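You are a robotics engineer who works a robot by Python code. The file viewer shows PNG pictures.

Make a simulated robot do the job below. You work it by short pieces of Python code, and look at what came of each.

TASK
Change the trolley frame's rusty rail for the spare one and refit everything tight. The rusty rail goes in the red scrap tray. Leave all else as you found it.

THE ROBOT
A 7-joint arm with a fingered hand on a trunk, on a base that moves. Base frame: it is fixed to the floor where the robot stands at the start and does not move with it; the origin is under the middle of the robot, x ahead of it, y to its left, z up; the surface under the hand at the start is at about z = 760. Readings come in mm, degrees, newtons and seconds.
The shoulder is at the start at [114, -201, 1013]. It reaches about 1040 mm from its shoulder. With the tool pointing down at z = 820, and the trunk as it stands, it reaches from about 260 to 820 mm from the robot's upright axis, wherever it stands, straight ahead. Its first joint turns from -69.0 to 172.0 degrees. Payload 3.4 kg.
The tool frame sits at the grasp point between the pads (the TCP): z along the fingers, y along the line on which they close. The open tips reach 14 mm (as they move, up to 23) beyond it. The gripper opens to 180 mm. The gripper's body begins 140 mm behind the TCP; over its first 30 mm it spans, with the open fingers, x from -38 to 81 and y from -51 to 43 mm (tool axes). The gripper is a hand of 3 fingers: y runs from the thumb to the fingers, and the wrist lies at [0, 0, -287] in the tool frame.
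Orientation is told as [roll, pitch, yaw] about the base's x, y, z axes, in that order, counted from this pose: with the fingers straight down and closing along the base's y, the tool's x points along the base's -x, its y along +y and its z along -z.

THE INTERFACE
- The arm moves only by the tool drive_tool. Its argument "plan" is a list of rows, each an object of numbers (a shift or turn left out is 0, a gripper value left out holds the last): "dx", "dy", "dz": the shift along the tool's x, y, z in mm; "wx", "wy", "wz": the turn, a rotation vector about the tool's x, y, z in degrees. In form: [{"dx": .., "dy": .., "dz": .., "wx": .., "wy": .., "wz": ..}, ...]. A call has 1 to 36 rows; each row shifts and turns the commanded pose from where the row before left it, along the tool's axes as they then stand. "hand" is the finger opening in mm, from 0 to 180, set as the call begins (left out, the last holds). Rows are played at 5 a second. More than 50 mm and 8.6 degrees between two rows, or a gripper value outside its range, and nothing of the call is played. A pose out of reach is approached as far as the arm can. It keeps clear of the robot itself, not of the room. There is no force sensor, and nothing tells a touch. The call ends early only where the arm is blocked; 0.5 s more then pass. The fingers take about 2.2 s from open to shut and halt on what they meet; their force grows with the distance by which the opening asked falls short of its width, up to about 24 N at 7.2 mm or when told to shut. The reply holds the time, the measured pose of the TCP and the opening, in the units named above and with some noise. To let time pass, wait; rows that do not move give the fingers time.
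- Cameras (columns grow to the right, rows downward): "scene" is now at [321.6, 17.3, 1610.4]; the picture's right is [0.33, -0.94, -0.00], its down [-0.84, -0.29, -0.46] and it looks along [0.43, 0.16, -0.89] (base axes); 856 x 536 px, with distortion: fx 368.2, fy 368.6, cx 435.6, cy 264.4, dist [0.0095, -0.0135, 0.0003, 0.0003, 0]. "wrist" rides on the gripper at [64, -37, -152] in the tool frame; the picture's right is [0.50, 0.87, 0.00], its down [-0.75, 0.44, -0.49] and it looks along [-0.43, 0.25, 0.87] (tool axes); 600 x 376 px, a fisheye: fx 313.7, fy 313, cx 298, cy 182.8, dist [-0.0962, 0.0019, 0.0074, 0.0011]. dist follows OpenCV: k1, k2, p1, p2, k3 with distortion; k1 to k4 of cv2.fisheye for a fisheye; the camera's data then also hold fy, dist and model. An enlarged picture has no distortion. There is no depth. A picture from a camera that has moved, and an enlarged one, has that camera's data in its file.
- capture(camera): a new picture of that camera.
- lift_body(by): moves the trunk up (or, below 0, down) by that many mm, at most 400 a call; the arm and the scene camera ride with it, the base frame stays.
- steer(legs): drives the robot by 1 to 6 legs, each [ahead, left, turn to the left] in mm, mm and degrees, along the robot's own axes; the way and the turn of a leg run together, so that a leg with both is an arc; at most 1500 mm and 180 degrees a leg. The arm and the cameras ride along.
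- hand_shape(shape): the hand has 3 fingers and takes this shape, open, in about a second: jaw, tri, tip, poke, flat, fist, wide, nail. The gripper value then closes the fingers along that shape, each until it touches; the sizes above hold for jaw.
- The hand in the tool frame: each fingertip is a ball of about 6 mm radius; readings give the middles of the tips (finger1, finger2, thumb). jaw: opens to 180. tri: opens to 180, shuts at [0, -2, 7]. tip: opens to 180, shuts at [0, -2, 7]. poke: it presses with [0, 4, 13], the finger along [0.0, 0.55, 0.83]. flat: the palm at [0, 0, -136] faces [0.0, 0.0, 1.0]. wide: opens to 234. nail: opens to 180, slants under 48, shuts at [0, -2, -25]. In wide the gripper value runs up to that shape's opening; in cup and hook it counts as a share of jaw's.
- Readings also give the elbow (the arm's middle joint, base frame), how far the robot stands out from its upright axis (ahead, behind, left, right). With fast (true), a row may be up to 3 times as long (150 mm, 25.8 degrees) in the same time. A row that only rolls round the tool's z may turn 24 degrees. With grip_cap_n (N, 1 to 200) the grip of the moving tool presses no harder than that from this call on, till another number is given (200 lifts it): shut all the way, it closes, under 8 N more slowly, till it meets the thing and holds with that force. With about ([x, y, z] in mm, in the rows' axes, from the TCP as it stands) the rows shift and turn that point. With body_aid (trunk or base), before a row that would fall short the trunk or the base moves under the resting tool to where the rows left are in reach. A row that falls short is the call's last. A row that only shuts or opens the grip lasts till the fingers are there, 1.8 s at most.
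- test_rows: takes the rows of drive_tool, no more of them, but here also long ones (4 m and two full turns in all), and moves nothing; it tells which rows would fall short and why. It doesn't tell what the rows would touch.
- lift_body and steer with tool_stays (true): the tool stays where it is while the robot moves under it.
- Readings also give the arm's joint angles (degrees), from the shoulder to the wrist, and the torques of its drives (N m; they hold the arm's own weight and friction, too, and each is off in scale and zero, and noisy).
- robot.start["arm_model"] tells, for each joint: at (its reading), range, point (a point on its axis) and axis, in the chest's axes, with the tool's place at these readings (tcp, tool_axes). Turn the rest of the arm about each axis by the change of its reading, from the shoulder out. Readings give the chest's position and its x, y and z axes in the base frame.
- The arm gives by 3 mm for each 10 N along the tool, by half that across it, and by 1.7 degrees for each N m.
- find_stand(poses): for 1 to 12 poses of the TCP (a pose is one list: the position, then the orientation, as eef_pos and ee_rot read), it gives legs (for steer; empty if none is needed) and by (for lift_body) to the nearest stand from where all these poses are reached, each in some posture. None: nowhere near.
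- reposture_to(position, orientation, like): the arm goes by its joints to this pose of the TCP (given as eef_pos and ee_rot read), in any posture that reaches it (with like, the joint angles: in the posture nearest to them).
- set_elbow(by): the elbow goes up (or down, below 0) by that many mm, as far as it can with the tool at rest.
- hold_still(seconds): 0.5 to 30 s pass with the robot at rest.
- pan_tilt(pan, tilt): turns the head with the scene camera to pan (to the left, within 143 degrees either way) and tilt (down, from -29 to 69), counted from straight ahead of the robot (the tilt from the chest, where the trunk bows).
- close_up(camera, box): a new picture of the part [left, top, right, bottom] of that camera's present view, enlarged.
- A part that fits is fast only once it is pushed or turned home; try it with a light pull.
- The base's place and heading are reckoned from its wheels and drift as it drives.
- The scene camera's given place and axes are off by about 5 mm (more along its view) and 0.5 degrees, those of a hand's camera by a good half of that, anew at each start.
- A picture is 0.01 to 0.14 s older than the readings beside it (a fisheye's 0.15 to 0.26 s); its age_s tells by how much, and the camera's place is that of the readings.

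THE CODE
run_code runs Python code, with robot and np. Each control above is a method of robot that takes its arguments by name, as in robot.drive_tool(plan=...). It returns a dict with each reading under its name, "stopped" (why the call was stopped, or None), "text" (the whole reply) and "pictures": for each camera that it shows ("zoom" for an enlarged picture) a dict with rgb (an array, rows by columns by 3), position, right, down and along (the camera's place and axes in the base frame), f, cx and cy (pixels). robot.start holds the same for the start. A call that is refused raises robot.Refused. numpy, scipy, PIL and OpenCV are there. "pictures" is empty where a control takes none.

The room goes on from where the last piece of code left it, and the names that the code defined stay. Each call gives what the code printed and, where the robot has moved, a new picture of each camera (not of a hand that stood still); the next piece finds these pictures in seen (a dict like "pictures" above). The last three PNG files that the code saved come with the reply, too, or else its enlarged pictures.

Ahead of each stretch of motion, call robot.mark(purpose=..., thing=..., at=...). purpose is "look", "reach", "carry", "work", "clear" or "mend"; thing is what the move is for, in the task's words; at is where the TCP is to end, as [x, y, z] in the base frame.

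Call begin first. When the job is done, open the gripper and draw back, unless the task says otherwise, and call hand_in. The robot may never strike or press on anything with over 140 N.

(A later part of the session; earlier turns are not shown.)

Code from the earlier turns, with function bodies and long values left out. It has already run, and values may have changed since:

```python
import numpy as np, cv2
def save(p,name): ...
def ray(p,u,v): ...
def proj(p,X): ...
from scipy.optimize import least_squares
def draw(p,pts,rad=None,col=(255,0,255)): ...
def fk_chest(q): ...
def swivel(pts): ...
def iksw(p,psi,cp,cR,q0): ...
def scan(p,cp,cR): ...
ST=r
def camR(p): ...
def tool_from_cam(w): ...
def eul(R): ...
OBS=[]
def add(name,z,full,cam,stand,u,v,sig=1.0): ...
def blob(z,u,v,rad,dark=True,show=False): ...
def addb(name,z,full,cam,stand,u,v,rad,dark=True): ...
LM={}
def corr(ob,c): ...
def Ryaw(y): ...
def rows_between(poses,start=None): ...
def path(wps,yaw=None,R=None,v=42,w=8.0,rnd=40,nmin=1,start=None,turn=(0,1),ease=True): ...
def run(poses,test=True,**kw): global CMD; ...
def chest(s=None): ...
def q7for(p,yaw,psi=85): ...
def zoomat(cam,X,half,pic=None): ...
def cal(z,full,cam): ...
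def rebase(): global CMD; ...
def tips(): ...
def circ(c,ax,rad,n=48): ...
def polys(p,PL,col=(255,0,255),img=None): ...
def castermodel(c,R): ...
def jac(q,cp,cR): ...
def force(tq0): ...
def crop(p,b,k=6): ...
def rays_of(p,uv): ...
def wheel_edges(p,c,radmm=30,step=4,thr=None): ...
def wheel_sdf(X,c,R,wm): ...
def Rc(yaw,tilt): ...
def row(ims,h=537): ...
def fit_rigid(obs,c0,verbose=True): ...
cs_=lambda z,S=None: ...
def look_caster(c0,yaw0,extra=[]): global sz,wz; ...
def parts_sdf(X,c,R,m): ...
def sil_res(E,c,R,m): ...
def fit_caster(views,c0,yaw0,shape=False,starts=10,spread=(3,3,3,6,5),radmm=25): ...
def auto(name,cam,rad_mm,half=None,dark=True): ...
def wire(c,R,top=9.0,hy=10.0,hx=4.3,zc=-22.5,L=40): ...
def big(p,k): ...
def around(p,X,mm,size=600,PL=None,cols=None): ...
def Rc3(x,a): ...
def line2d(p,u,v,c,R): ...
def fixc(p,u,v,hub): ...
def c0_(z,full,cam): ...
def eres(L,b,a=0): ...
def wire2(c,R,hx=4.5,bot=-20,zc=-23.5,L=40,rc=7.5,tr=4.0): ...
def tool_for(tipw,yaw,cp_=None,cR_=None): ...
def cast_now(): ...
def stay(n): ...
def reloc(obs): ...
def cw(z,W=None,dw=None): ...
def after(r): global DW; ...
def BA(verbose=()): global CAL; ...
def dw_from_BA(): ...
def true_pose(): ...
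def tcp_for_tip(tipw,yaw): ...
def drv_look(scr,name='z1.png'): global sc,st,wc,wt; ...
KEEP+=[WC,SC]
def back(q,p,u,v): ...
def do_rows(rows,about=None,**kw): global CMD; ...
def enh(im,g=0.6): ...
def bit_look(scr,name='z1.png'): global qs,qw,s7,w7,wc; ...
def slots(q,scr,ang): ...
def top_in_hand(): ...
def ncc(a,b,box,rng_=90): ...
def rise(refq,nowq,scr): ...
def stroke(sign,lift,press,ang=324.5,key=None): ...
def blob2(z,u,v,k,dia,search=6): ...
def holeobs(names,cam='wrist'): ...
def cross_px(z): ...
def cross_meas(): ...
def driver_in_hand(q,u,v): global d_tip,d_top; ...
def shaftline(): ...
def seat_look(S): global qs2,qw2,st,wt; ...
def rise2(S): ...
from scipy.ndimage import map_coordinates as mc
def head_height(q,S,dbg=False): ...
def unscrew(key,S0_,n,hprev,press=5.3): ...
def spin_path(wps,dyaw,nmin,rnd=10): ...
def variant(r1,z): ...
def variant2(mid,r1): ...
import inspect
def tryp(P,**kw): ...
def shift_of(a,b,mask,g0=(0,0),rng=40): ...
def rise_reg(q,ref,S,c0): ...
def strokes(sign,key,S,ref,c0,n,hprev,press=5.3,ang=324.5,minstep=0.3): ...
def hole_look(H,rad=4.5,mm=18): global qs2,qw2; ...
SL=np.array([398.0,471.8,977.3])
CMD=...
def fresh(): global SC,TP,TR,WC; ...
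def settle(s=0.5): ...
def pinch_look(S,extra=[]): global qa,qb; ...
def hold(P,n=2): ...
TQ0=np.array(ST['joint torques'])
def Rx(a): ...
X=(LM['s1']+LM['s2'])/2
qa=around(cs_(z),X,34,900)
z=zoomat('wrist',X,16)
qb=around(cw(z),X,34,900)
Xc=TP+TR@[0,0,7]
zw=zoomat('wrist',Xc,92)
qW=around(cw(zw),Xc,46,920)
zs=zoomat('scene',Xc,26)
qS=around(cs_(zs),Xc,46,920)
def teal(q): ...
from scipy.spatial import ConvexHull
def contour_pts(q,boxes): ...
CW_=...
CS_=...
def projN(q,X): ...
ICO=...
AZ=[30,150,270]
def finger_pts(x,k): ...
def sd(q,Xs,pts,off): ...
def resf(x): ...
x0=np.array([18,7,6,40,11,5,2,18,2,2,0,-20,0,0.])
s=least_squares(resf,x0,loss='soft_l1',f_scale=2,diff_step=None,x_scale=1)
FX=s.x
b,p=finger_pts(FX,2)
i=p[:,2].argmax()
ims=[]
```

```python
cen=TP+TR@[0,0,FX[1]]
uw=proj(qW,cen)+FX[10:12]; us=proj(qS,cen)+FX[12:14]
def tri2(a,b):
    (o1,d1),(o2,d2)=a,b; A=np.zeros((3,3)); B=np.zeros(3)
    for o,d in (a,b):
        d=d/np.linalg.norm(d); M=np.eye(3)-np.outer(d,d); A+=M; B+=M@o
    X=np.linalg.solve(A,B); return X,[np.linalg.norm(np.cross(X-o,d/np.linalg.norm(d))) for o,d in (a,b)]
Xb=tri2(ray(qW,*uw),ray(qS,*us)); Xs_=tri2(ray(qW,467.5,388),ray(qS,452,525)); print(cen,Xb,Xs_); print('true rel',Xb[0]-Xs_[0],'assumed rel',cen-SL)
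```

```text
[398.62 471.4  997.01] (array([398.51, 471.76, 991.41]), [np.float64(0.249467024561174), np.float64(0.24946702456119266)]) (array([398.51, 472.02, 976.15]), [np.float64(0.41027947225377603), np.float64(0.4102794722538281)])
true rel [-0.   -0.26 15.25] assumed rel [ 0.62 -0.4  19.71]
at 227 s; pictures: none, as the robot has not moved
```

```python
def fit_hand(q,r0,cam,free_r=True):
    """image offset of the three fingertips in crop q, and their radius"""
    m=(teal(q)>0.04).astype(np.uint8); cs,_=cv2.findContours(m,cv2.RETR_LIST,cv2.CHAIN_APPROX_NONE); P=np.vstack([c[:,0] for c in cs if len(c)>200]).astype(float)[::4]
    k=q['f']/((TP-q['position'])@q['along']); c0=proj(q,TP+TR@[0,0,7]); P=P[np.linalg.norm(P-c0,axis=1)<(r0+7)*k]; H,W=m.shape; P=P[(P.min(1)>3)&(P[:,0]<W-4)&(P[:,1]<H-4)]
    def res(y):
        x=FX.copy(); x[0]=y[2]; x[3]=FX[3]+(18.2-y[2])*.45
        return np.r_[np.min([sd(q,Xs,P,y[:2]*k) for j in range(3) for Xs in finger_pts(x,j)],0)/k,(y[2]-r0)*(1 if free_r else 30)]
    y0=np.array([-0.1,-2.25,r0]) if cam=='wrist' else np.array([0,1.0,r0])
    s=least_squares(res,y0,loss='cauchy',f_scale=.3,x_scale=1); return proj(q,TP+TR@[0,0,FX[1]])+s.x[:2]*k,s.x
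def head_top(q,S,rng=4):
    """centre of the screw's top in crop q: the step from the dark recess to its light rim"""
    g=cv2.GaussianBlur(q['rgb'],(0,0),1.5).astype(float).min(2); c0=proj(q,S); k=q['f']/((S-q['position'])@q['along'])
    D=np.array([proj(q,S+[np.cos(t),np.sin(t),0])-c0 for t in np.radians(np.arange(0,360,6))])
    def sc(c):
        a=c+D*3.25; b=c+D*2.7; return np.mean(np.clip(mc(g,[a[:,1],a[:,0]],order=1)-mc(g,[b[:,1],b[:,0]],order=1),-40,40))
    c=max((c0+np.array([i,j])*k for i in np.arange(-rng,rng+.1,.25) for j in np.arange(-rng,rng+.1,.25)),key=sc)
    return max((c+np.array([i,j])*k for i in np.arange(-.25,.26,.05) for j in np.arange(-.25,.26,.05)),key=sc)
def pinch_meas(S,r0):
    global qW,qS
    X=TP+TR@[0,0,7]; qW=around(cw(zoomat('wrist',X,64)),X,32,900); qS=around(cs_(zoomat('scene',X,20)),X,32,900)
    uw,yw=fit_hand(qW,r0,'wrist'); us,ys=fit_hand(qS,r0,'scene'); B=tri2(ray(qW,*uw),ray(qS,*us))
    hw=head_top(qW,S); hs=head_top(qS,S,2); H=tri2(ray(qW,*hw),ray(qS,*hs))
    ims=[]
    for q,u,h in ((qW,uw,hw),(qS,us,hs)):
        im=q['rgb'].copy(); cv2.drawMarker(im,tuple(int(a) for a in u),(255,0,255),cv2.MARKER_CROSS,30); cv2.circle(im,tuple(int(a) for a in h),42,(255,255,0),1); ims.append(im)
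    save(np.hstack(ims),'z1.png'); print('fit',yw,ys,'| balls',B[0],np.round(B[1][0],2),'| top',H[0],np.round(H[1][0],2),'| balls-top',B[0]-H[0]); return B[0]-H[0]
pinch_meas(SL,18.2)
R=Ryaw(180); T=np.array([399.4,472.5,986.3])
robot.mark(purpose='reach',thing='left screw',at=list(T))
r=run(hold(path([T+[0,0,15]],R=R,nmin=4),1)+[(T+[0,0,10],R),(T+[0,0,5],R),(T+[0,0,1.5],R),(T,R),(T,R),(T,R)]); print(force(TQ0))
d=pinch_meas(SL,18.2)
```

```text
fit [-0.12 -2.12 18.05] [-0.4   1.92 18.37] | balls [398.47 471.81 991.48] 0.21 | top [398.45 471.97 975.92] 0.37 | balls-top [ 0.02 -0.15 15.57]
NOT RUN: would fall short: row 23, 24 (row 23: joint 7 at its end (1 is at the shoulder); short by 1.0 mm and 5.0 degrees; another posture of the arm reaches the last pose; with body_aid the robot looks for a place from which the rows are in reach)
fingertips at the last pose, as now bent (base frame): [[383.0, 479.0, 980.0], [414.0, 479.0, 979.0], [397.0, 452.0, 980.0]]
[-0.39  0.52 -1.78]
fit [-0.12 -2.13 18.05] [-0.4   1.92 18.37] | balls [398.47 471.81 991.48] 0.21 | top [398.45 471.97 975.92] 0.37 | balls-top [ 0.02 -0.15 15.56]
at 227 s; pictures: scene, wrist, z1.png
```

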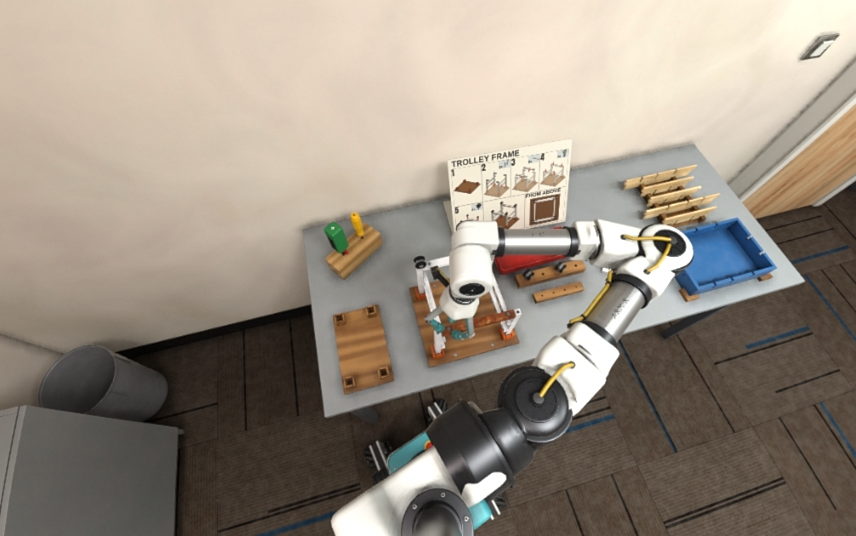

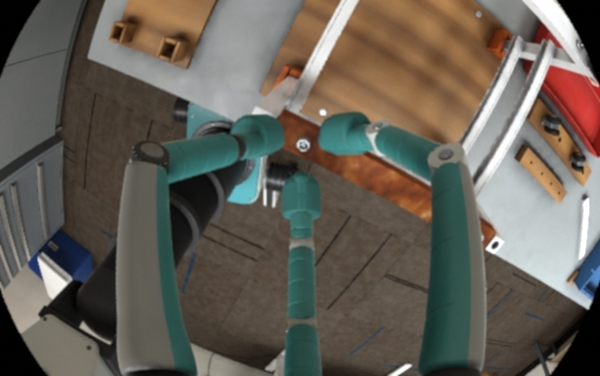

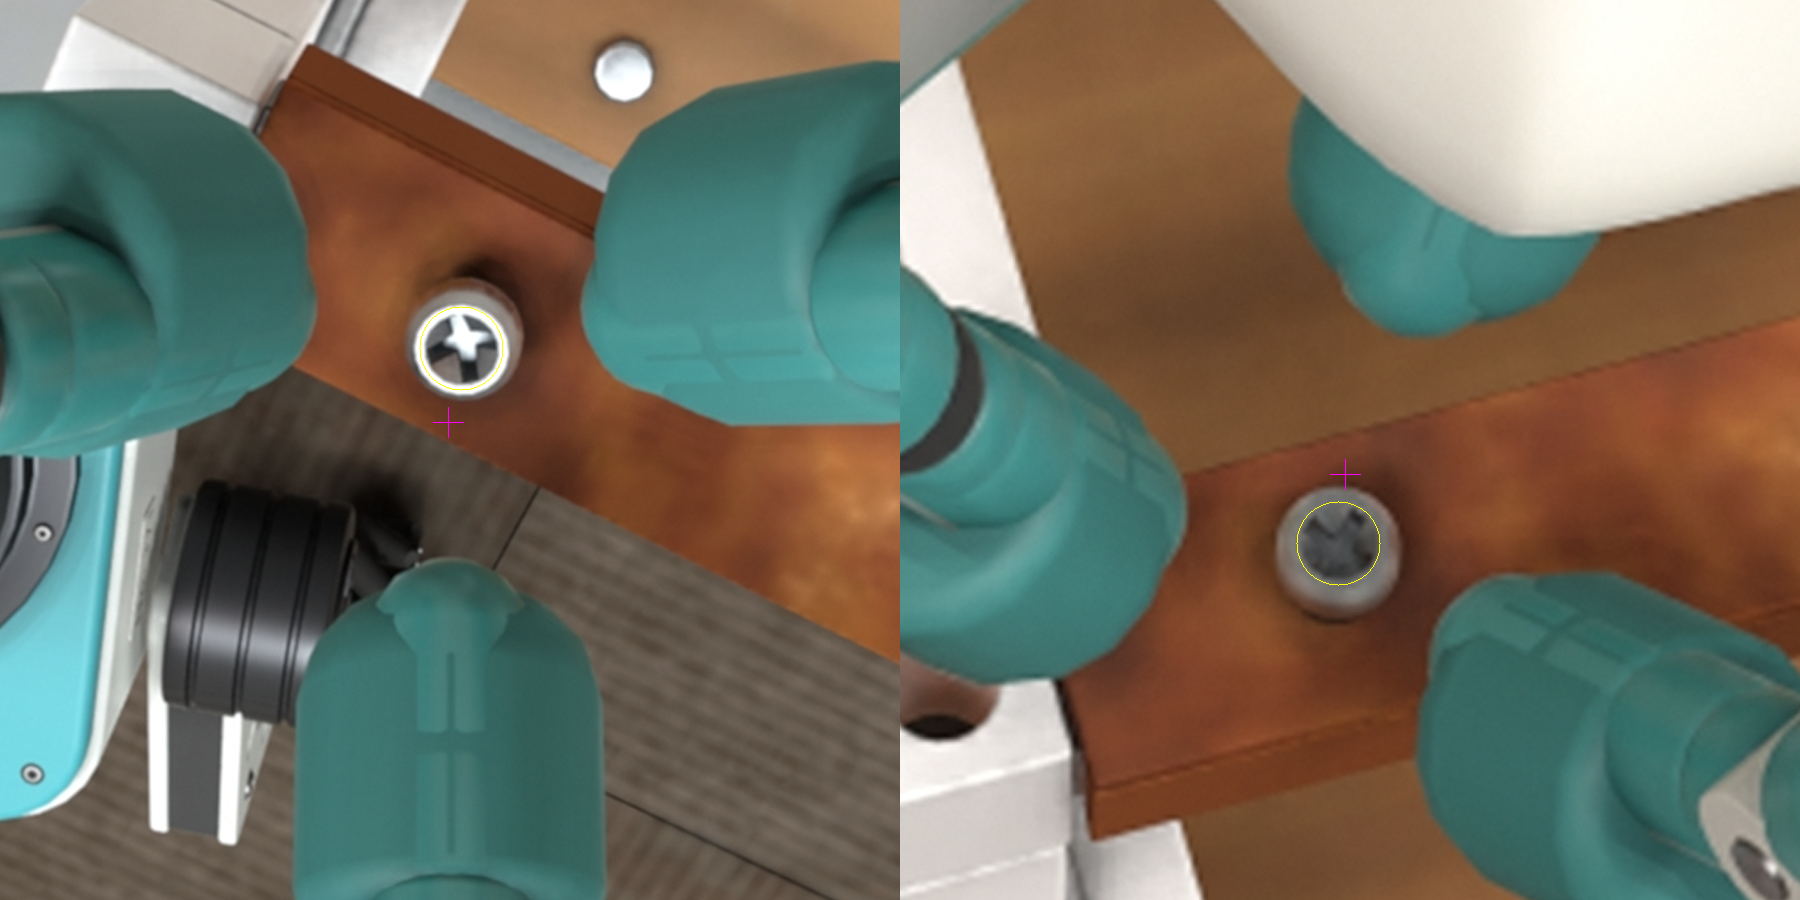

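```python
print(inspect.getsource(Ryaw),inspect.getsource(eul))
R0=np.diag([-1.,1,-1]); print(eul(CMD[1]),ST['ee_rot'])
import types
used=set()
for n,f in list(globals().items()):
    if isinstance(f,types.FunctionType) and f.__globals__ is globals():
        def names(c):
            s=set(c.co_names)
            for k in c.co_consts:
                if isinstance(k,types.CodeType): s|=names(k)
            return s
        used|={x for x in names(f.__code__) if x in globals() and not callable(globals()[x]) and not isinstance(globals()[x],types.ModuleType)}
print(sorted(used))
```

```text
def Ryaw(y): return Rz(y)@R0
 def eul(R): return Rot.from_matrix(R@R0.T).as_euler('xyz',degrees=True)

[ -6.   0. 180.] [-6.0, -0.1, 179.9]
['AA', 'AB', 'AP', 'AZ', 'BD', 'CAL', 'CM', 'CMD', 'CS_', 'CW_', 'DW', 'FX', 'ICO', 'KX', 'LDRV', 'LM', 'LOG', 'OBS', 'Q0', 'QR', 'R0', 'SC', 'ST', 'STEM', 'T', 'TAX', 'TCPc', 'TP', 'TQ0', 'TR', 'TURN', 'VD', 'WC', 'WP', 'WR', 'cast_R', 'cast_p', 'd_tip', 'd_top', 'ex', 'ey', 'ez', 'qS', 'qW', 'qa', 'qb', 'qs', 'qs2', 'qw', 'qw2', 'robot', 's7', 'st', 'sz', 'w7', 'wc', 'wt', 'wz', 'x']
at 227 s; pictures: none, as the robot has not moved
```

```python
R=Ryaw(180); T=np.array([399.4,472.4,987.3])
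robot.mark(purpose='reach',thing='left screw',at=list(T))
r=run(hold(path([T+[0,0,14]],R=R,nmin=4),1)+[(T+[0,0,10],R),(T+[0,0,5],R),(T+[0,0,1.5],R),(T,R),(T,R),(T,R)]); print(force(TQ0))
d=pinch_meas(SL,18.2)
```

```text
t 229.5 stop None | tcp [398.2  470.7  988.09] [ -0.05  -0.2  179.9 ] | read [395.7, 468.9, 987.6] | err [-1.2  -1.7   0.79] [-0.05 -0.2  -0.1 ] | w 23.3
   q [84.6, 74.3, -84.9, 139.3, -92.0, 90.8, -4.1] tq [12.34, 2.04, 6.01, 0.91, 0.84, -0.21, -0.09] tips [[14.6, 9.5, 6.5], [-16.4, 8.8, 7.3], [0.5, -17.7, 7.3]] chest [61.0, 585.2, 1286.0]
[-0.23  0.43 -1.99]
fit [-0.08 -2.1  18.09] [-0.63  0.75 18.4 ] | balls [398.73 471.11 977.92] 0.01 | top [398.24 471.5  976.84] 0.09 | balls-top [ 0.49 -0.39  1.08]
at 230 s; pictures: scene, wrist, z1.png
```

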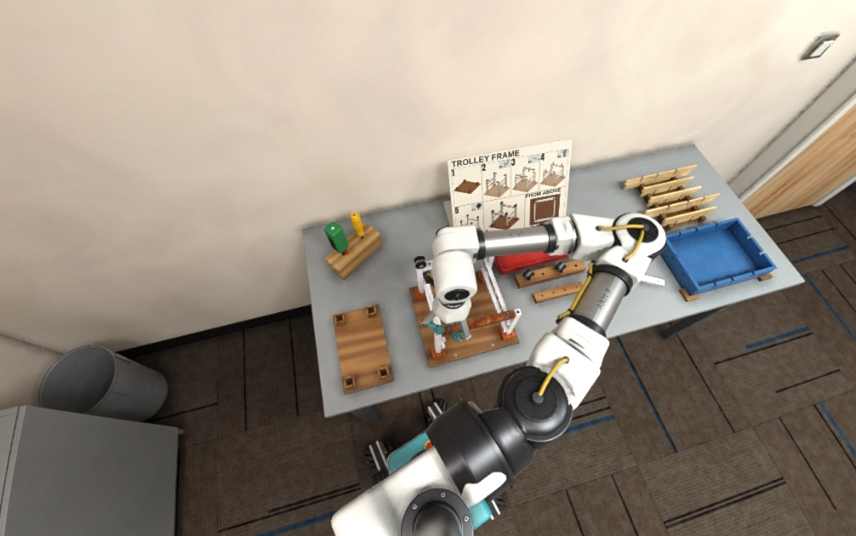

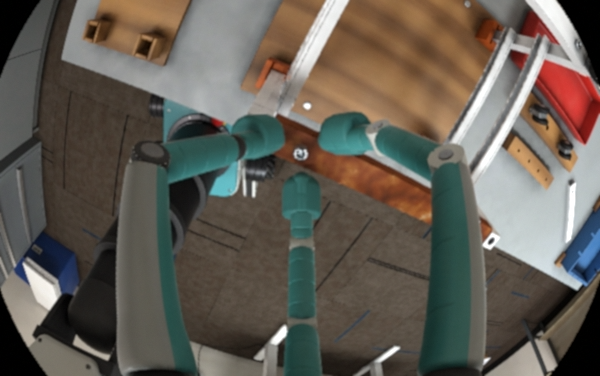

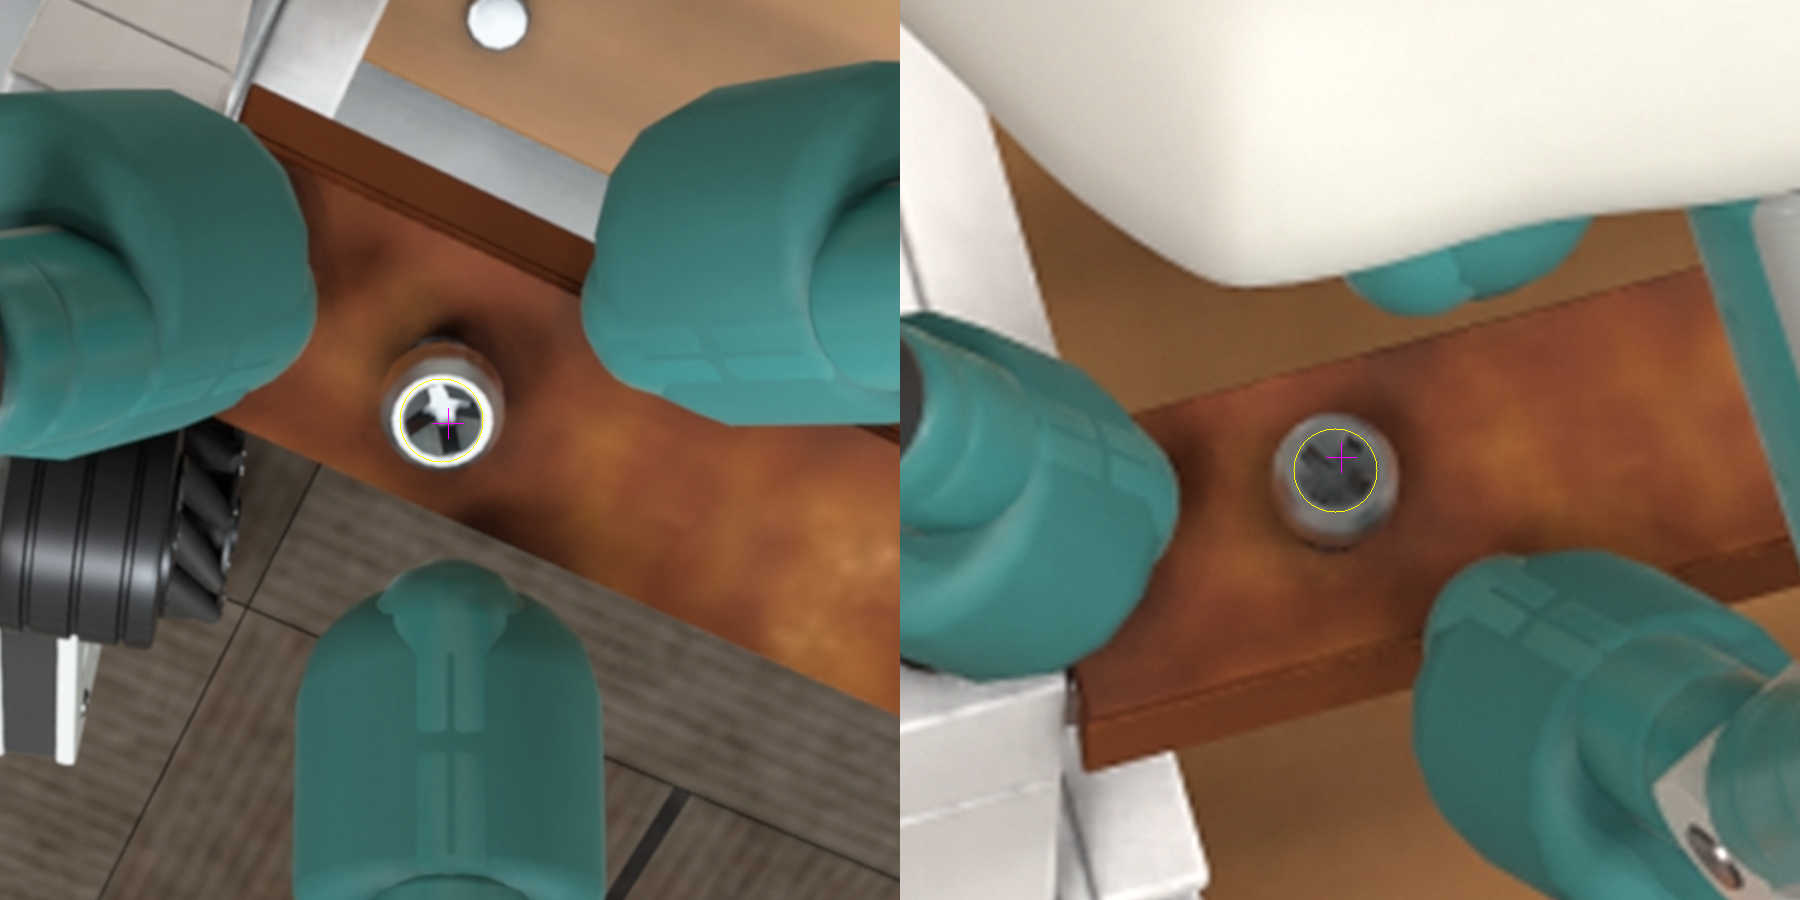

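```python
T=CMD[0]+[-0.4,0.4,-2.7]
r=run([(T,R),(T,R)]); print(force(TQ0))
d=pinch_meas(SL,18.2)
if -3<d[2]<-0.7 and np.linalg.norm(d[:2])<1.2 and force(TQ0)[2]>-5:
    r=run(stay(1),hand=0,grip_cap_n=6); print(force(TQ0)); settle(); d=pinch_meas(SL,10.7)
```

```text
t 230.1 stop None | tcp [397.71 471.52 985.1 ] [  0.06  -0.24 179.9 ] | read [397.8, 470.9, 984.8] | err [-1.29 -1.28  0.5 ] [ 0.06 -0.24 -0.1 ] | w 23.3
   q [84.3, 74.1, -85.1, 139.3, -92.3, 90.6, -3.9] tq [11.66, 1.43, 5.47, 0.4, 0.5, -0.28, -0.04] tips [[14.6, 9.5, 6.5], [-16.4, 8.8, 7.3], [0.2, -16.6, 7.4]] chest [60.9, 585.3, 1286.1]
[ 0.35  0.67 -4.95]
fit [-0.07 -2.1  18.1 ] [-0.57  0.41 18.25] | balls [398.36 471.91 975.3 ] 0.07 | top [398.53 471.87 975.66] 0.42 | balls-top [-0.17  0.03 -0.36]
at 230 s; pictures: scene, wrist, z1.png
```

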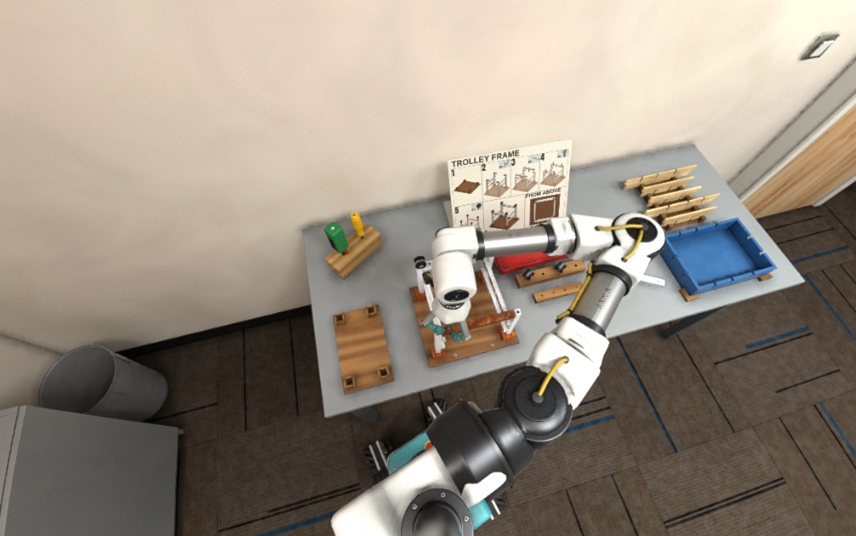

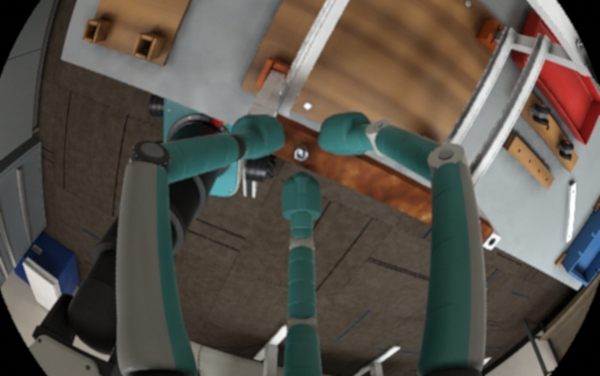

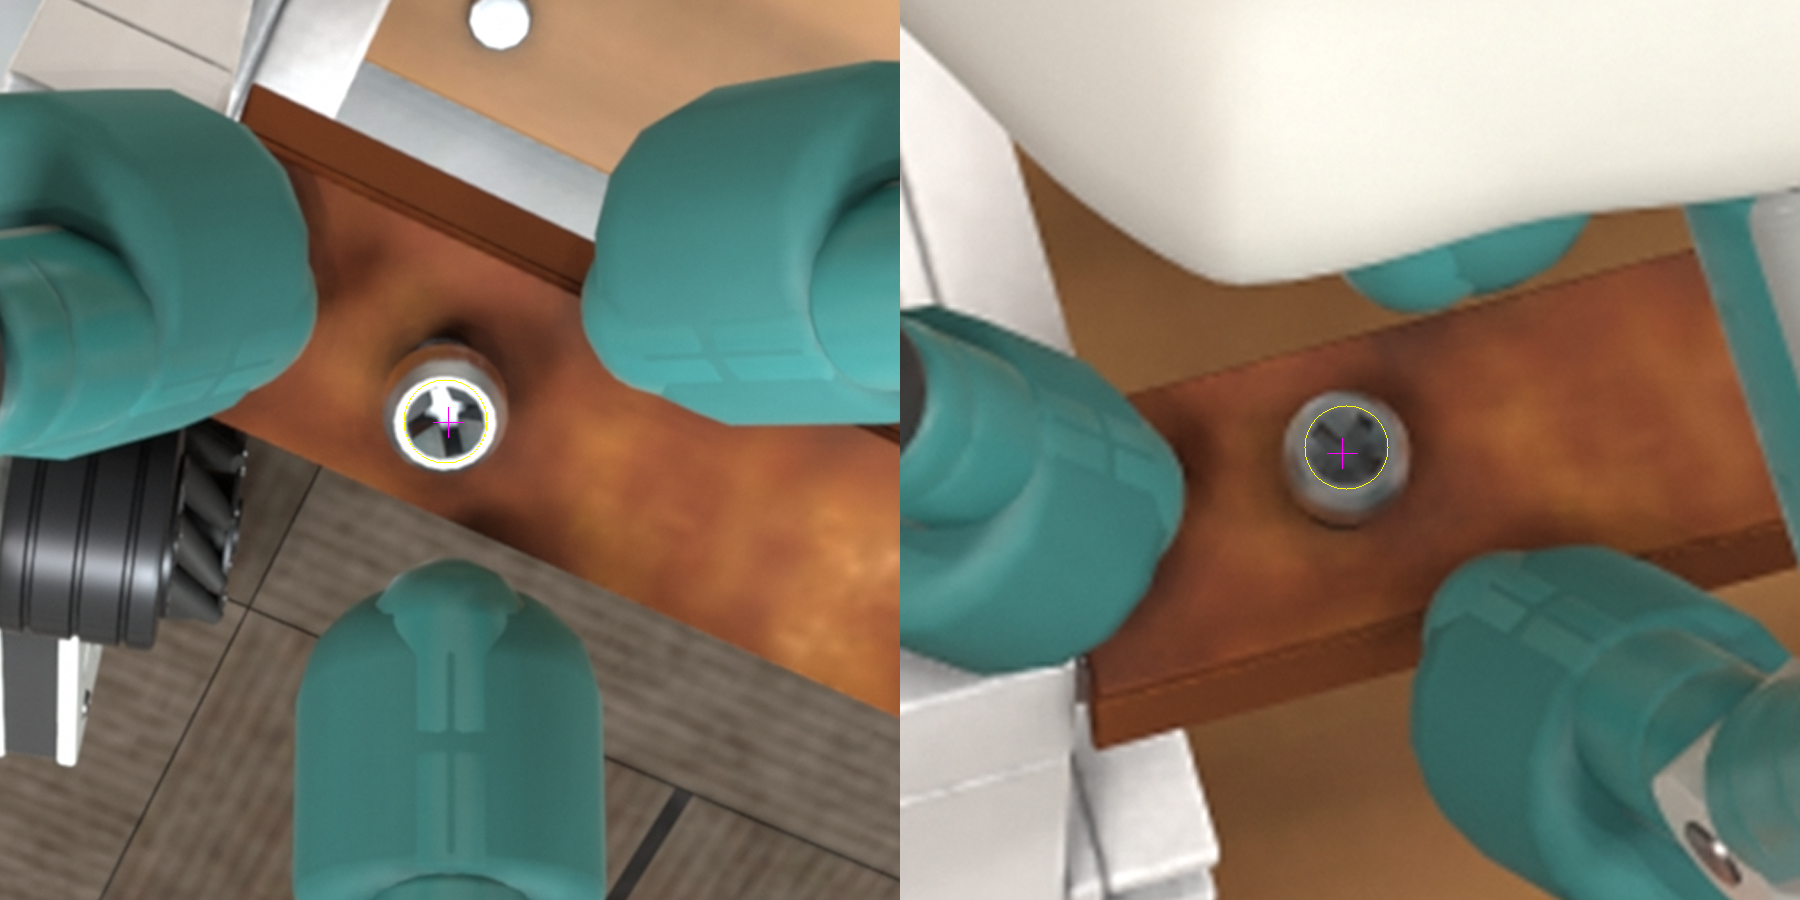

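```python
settle(); print(force(TQ0)); d=pinch_meas(SL,18.2)
if -3.5<d[2]<-0.7 and np.linalg.norm(d[:2])<1.2:
    robot.mark(purpose='reach',thing='left screw',at=list(CMD[0]))
    r=run(stay(1),hand=0,grip_cap_n=6); print(force(TQ0)); settle(); d=pinch_meas(SL,10.7)
```

```text
t 230.6 stop None | tcp [397.64 471.57 985.25] [ -0.    -0.22 179.9 ] | read [397.7, 471.0, 984.9] | err [-1.36 -1.23  0.65] [-0.   -0.22 -0.1 ] | w 23.1
   q [84.3, 74.1, -85.0, 139.3, -92.3, 90.6, -3.9] tq [12.27, 2.12, 5.49, 0.79, 0.66, -0.28, -0.13] tips [[14.6, 9.5, 6.5], [-16.4, 8.8, 7.3], [0.2, -16.6, 7.4]] chest [60.7, 585.2, 1286.1]
[-0.05  0.65 -4.03]
fit [ 0.16 -1.7  17.6 ] [-0.96  0.57 18.24] | balls [398.19 472.03 975.95] 0.29 | top [398.39 471.23 976.74] 0.23 | balls-top [-0.19  0.79 -0.78]
t 231.8 stop None | tcp [397.51 473.75 984.05] [ -0.14  -0.21 179.81] | read [397.8, 473.5, 985.8] | err [-1.49  0.95 -0.55] [-0.14 -0.21 -0.19] | w 10.1
   q [84.2, 74.1, -85.1, 139.3, -92.4, 90.5, -3.9] tq [12.16, 2.62, 5.55, 0.58, 0.58, 0.44, -0.12] tips [[9.6, 5.4, 6.0], [-8.9, 5.3, 6.3], [-0.2, -6.9, 5.6]] chest [62.2, 584.0, 1287.6]
[ 0.37 -1.88 -2.7 ]
t 232.3 stop None | tcp [397.41 473.48 983.99] [ -0.08  -0.21 179.8 ] | read [397.7, 473.2, 985.7] | err [-1.59  0.68 -0.61] [-0.08 -0.21 -0.2 ] | w 9.2
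   q [84.2, 74.1, -85.1, 139.3, -92.4, 90.5, -3.9] tq [12.37, 2.82, 5.48, 0.8, 0.58, 0.59, -0.12] tips [[9.1, 4.8, 5.7], [-8.5, 4.1, 6.0], [0.6, -6.2, 5.6]] chest [62.2, 584.2, 1287.7]
fit [-0.48 -1.71 10.03] [0.43 0.57 8.27] | balls [397.61 473.5  974.34] 0.66 | top [397.22 472.21 980.19] 0.78 | balls-top [ 0.39  1.28 -5.85]
at 232 s; pictures: scene, wrist, z1.png
```

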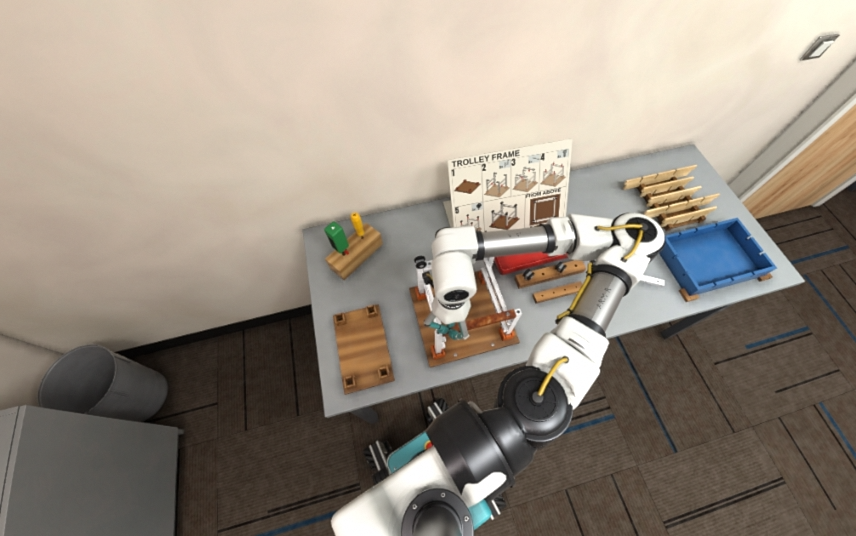

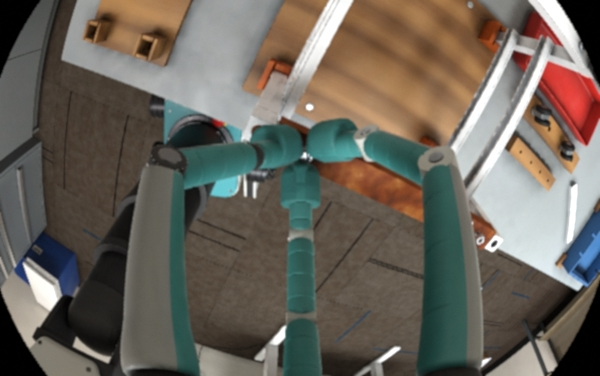

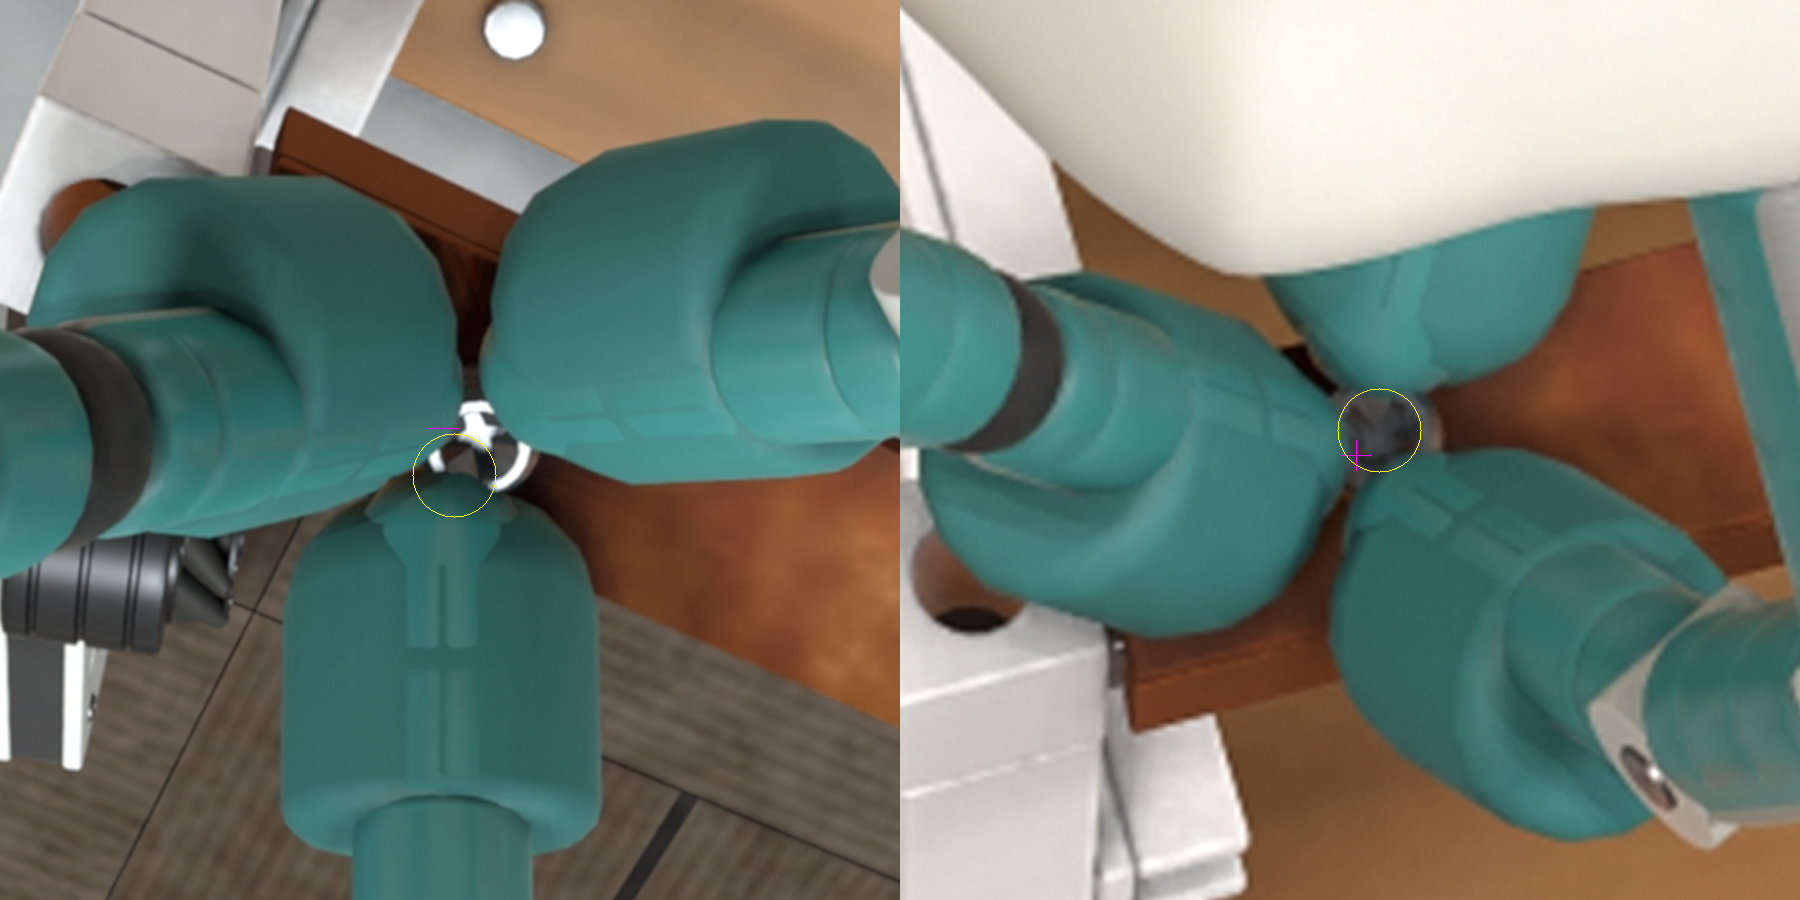

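```python
robot.mark(purpose='carry',thing='left screw',at=list(CMD[0]+[0,0,6]))
c=CMD[0].copy(); R=CMD[1]
r=run(hold([(c+[0,0.2,2],R),(c+[0,0.2,4],R),(c+[0,0.2,6],R)],3)); print(force(TQ0))
def grip_look(mm=22):
    global qW,qS
    X=TP+TR@[0,0,12]; qW=around(cw(zoomat('wrist',X,mm*2.1)),X,mm,900); qS=around(cs_(zoomat('scene',X,max(12,mm*.65))),X,mm,900)
    save(np.hstack([enh(qW['rgb'],.75),enh(qS['rgb'],.75)]),'z1.png')
grip_look()
```

```text
t 234.1 stop None | tcp [397.47 471.99 991.62] [ -0.02  -0.12 179.83] | read [398.2, 472.5, 993.2] | err [-1.53 -1.01  1.02] [-0.02 -0.12 -0.17] | w 0.2
   q [85.0, 74.0, -84.4, 139.3, -91.2, 91.4, -3.8] tq [11.65, 0.95, 4.88, 0.49, 0.45, -0.37, -0.06] tips [[6.4, 3.7, 7.9], [-6.1, 3.5, 8.2], [0.0, -4.4, 7.2]] chest [61.8, 585.2, 1286.8]
[ 0.12  1.02 -6.87]
at 234 s; pictures: scene, wrist, z1.png
```

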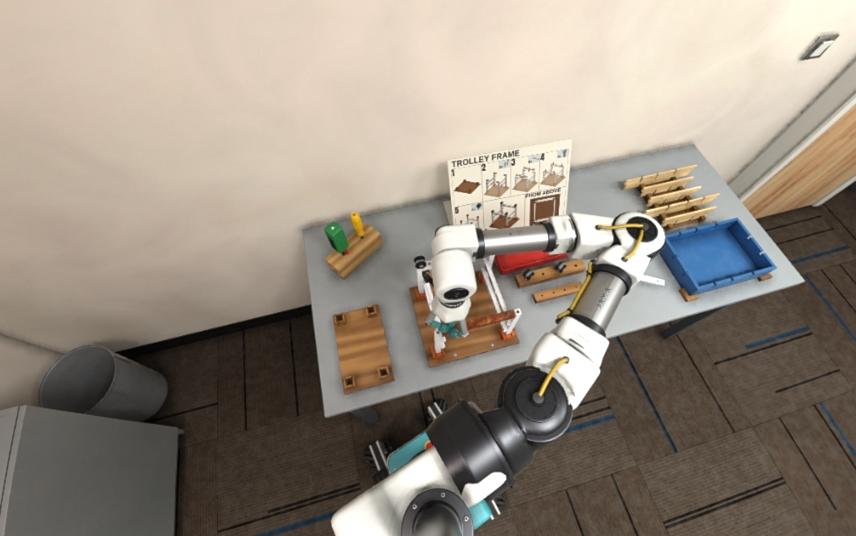

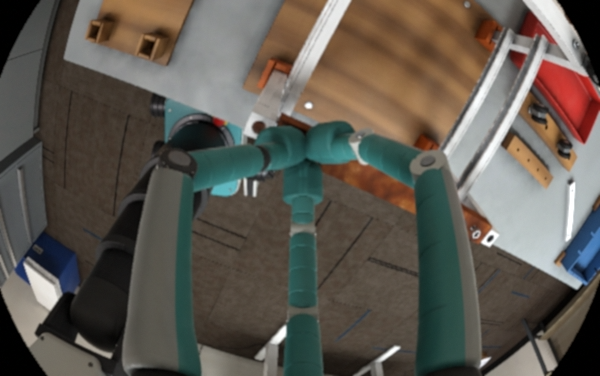

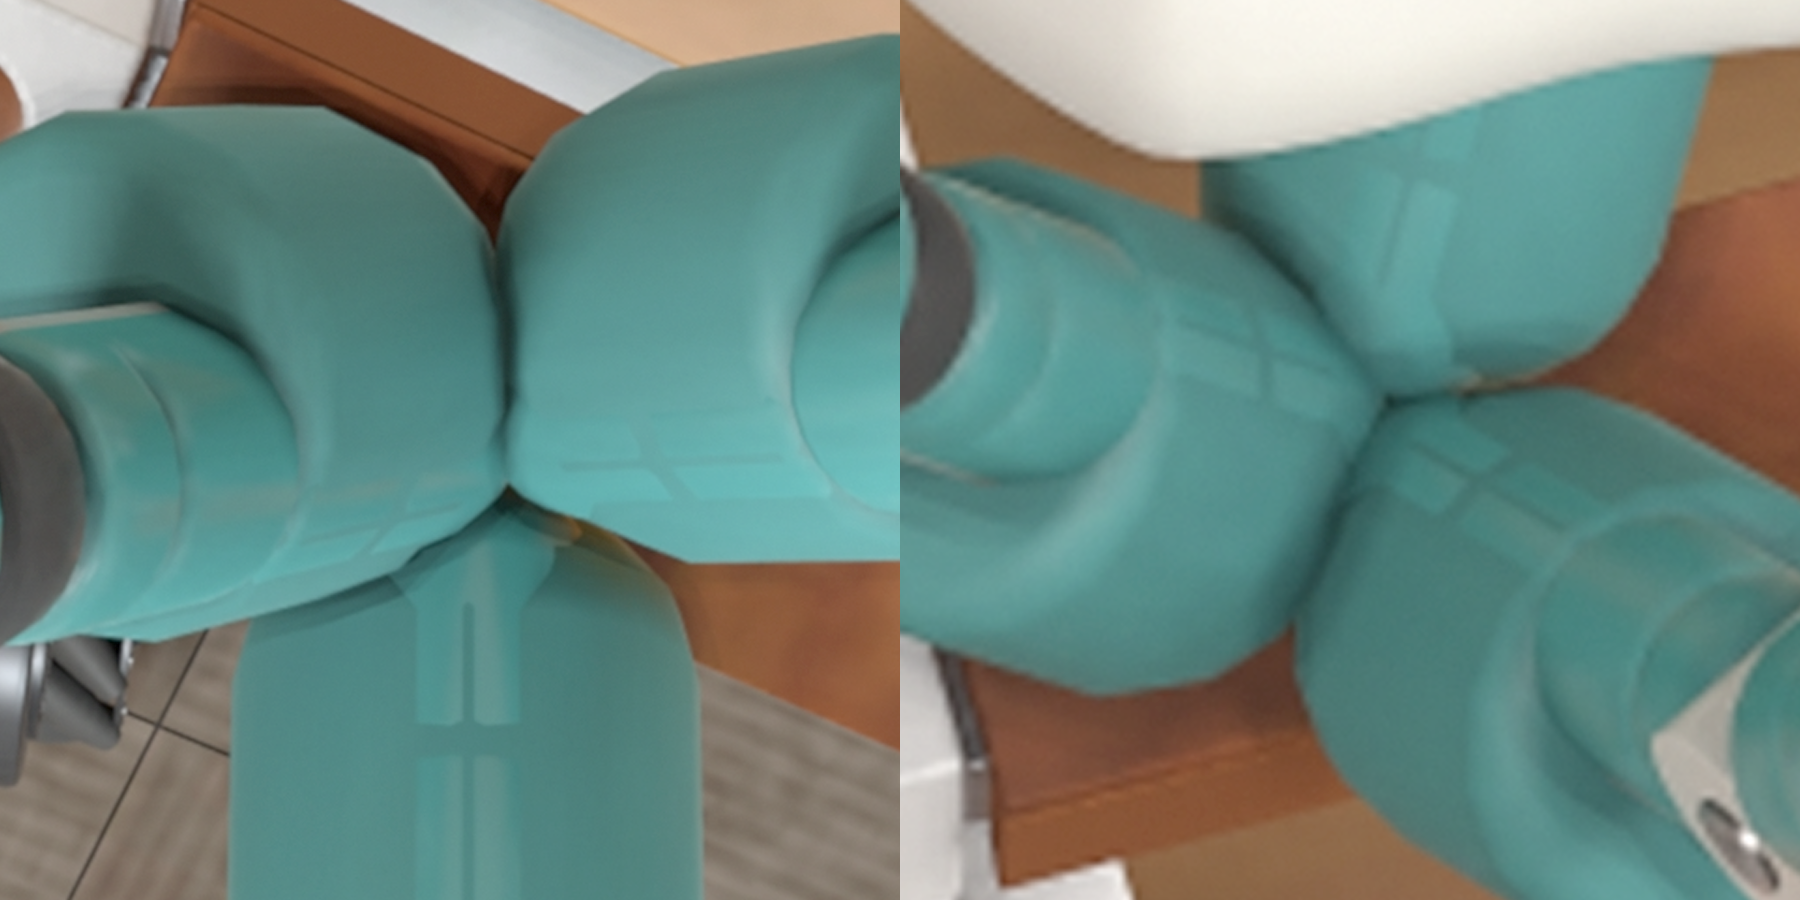

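```python
robot.mark(purpose='mend',thing='left screw',at=list(CMD[0]+[0,0,18]))
robot.drive_tool(plan=[dict(dz=-6),dict(dz=-8),dict(dz=-4)]); CMD=[CMD[0]+[0,0,18],CMD[1]]
r=robot.hand_shape(shape='nail'); print(r['text'])
robot.mark(purpose='reach',thing='left screw',at=list(CMD[0]))
r=run(stay(1),hand=22,grip_cap_n=200); settle()
X=TP+TR@np.mean(ST['fingertips'],0); qW=around(cw(zoomat('wrist',X,130)),X,60,900); qS=around(cs_(zoomat('scene',X,42)),X,70,900)
save(np.hstack([draw(q,tips()+[SL],6) for q in (qW,qS)]),'z1.png')
```

```text
time: 236.1
eef_pos: [396.6, 471.5, 1009.1]
ee_rot: [0.0, -0.2, 180.0]
gripper_width: 179.5
shape: nail
fingertips: [[79.1, 46.2, 9.3], [-79.9, 45.8, 8.4], [-0.1, -93.7, 9.7]]
joint angles: [86.4, 73.9, -82.7, 139.3, -88.7, 93.1, -3.6]
joint torques: [12.43, 1.48, 6.04, 0.38, 0.86, -0.15, -0.08]
elbow: [404.5, 121.8, 1282.3]
trunk travel left (down, up): [-395.0, 147.0]
robot x, y, heading: [52.3, 587.8, 20.5]
stands out: [389.0, 291.0, 263.0, 638.0]
chest position: [61.4, 584.7, 1286.5]
chest axes: [[0.9343, 0.3559, -0.0188], [-0.3559, 0.9345, 0.0051], [0.0194, 0.002, 0.9998]]
head pan, tilt: [-32.1, 62.0]
t 239.2 stop None | tcp [ 396.68  473.94 1008.71] [  0.04  -0.08 179.83] | read [396.6, 471.5, 1009.1] | err [-2.32  0.94  0.11] [ 0.04 -0.08 -0.17] | w 20.6
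   q [86.4, 73.9, -82.7, 139.3, -88.7, 93.1, -3.6] tq [12.66, 1.49, 5.93, 0.4, 0.86, -0.14, -0.06] tips [[14.0, 7.8, -25.0], [-14.5, 8.7, -24.8], [-0.1, -16.8, -23.7]] chest [61.4, 584.6, 1286.5]
t 239.7 stop None | tcp [ 396.69  473.94 1008.71] [  0.04  -0.08 179.83] | read [396.6, 471.5, 1009.1] | err [-2.31  0.94  0.11] [ 0.04 -0.08 -0.17] | w 20.7
   q [86.4, 73.9, -82.7, 139.3, -88.7, 93.1, -3.6] tq [12.66, 1.47, 6.0, 0.33, 0.84, -0.14, -0.11] tips [[14.0, 7.8, -25.0], [-15.1, 8.1, -25.7], [-0.1, -16.8, -23.7]] chest [61.4, 584.6, 1286.5]
at 240 s; pictures: scene, wrist, z1.png
```

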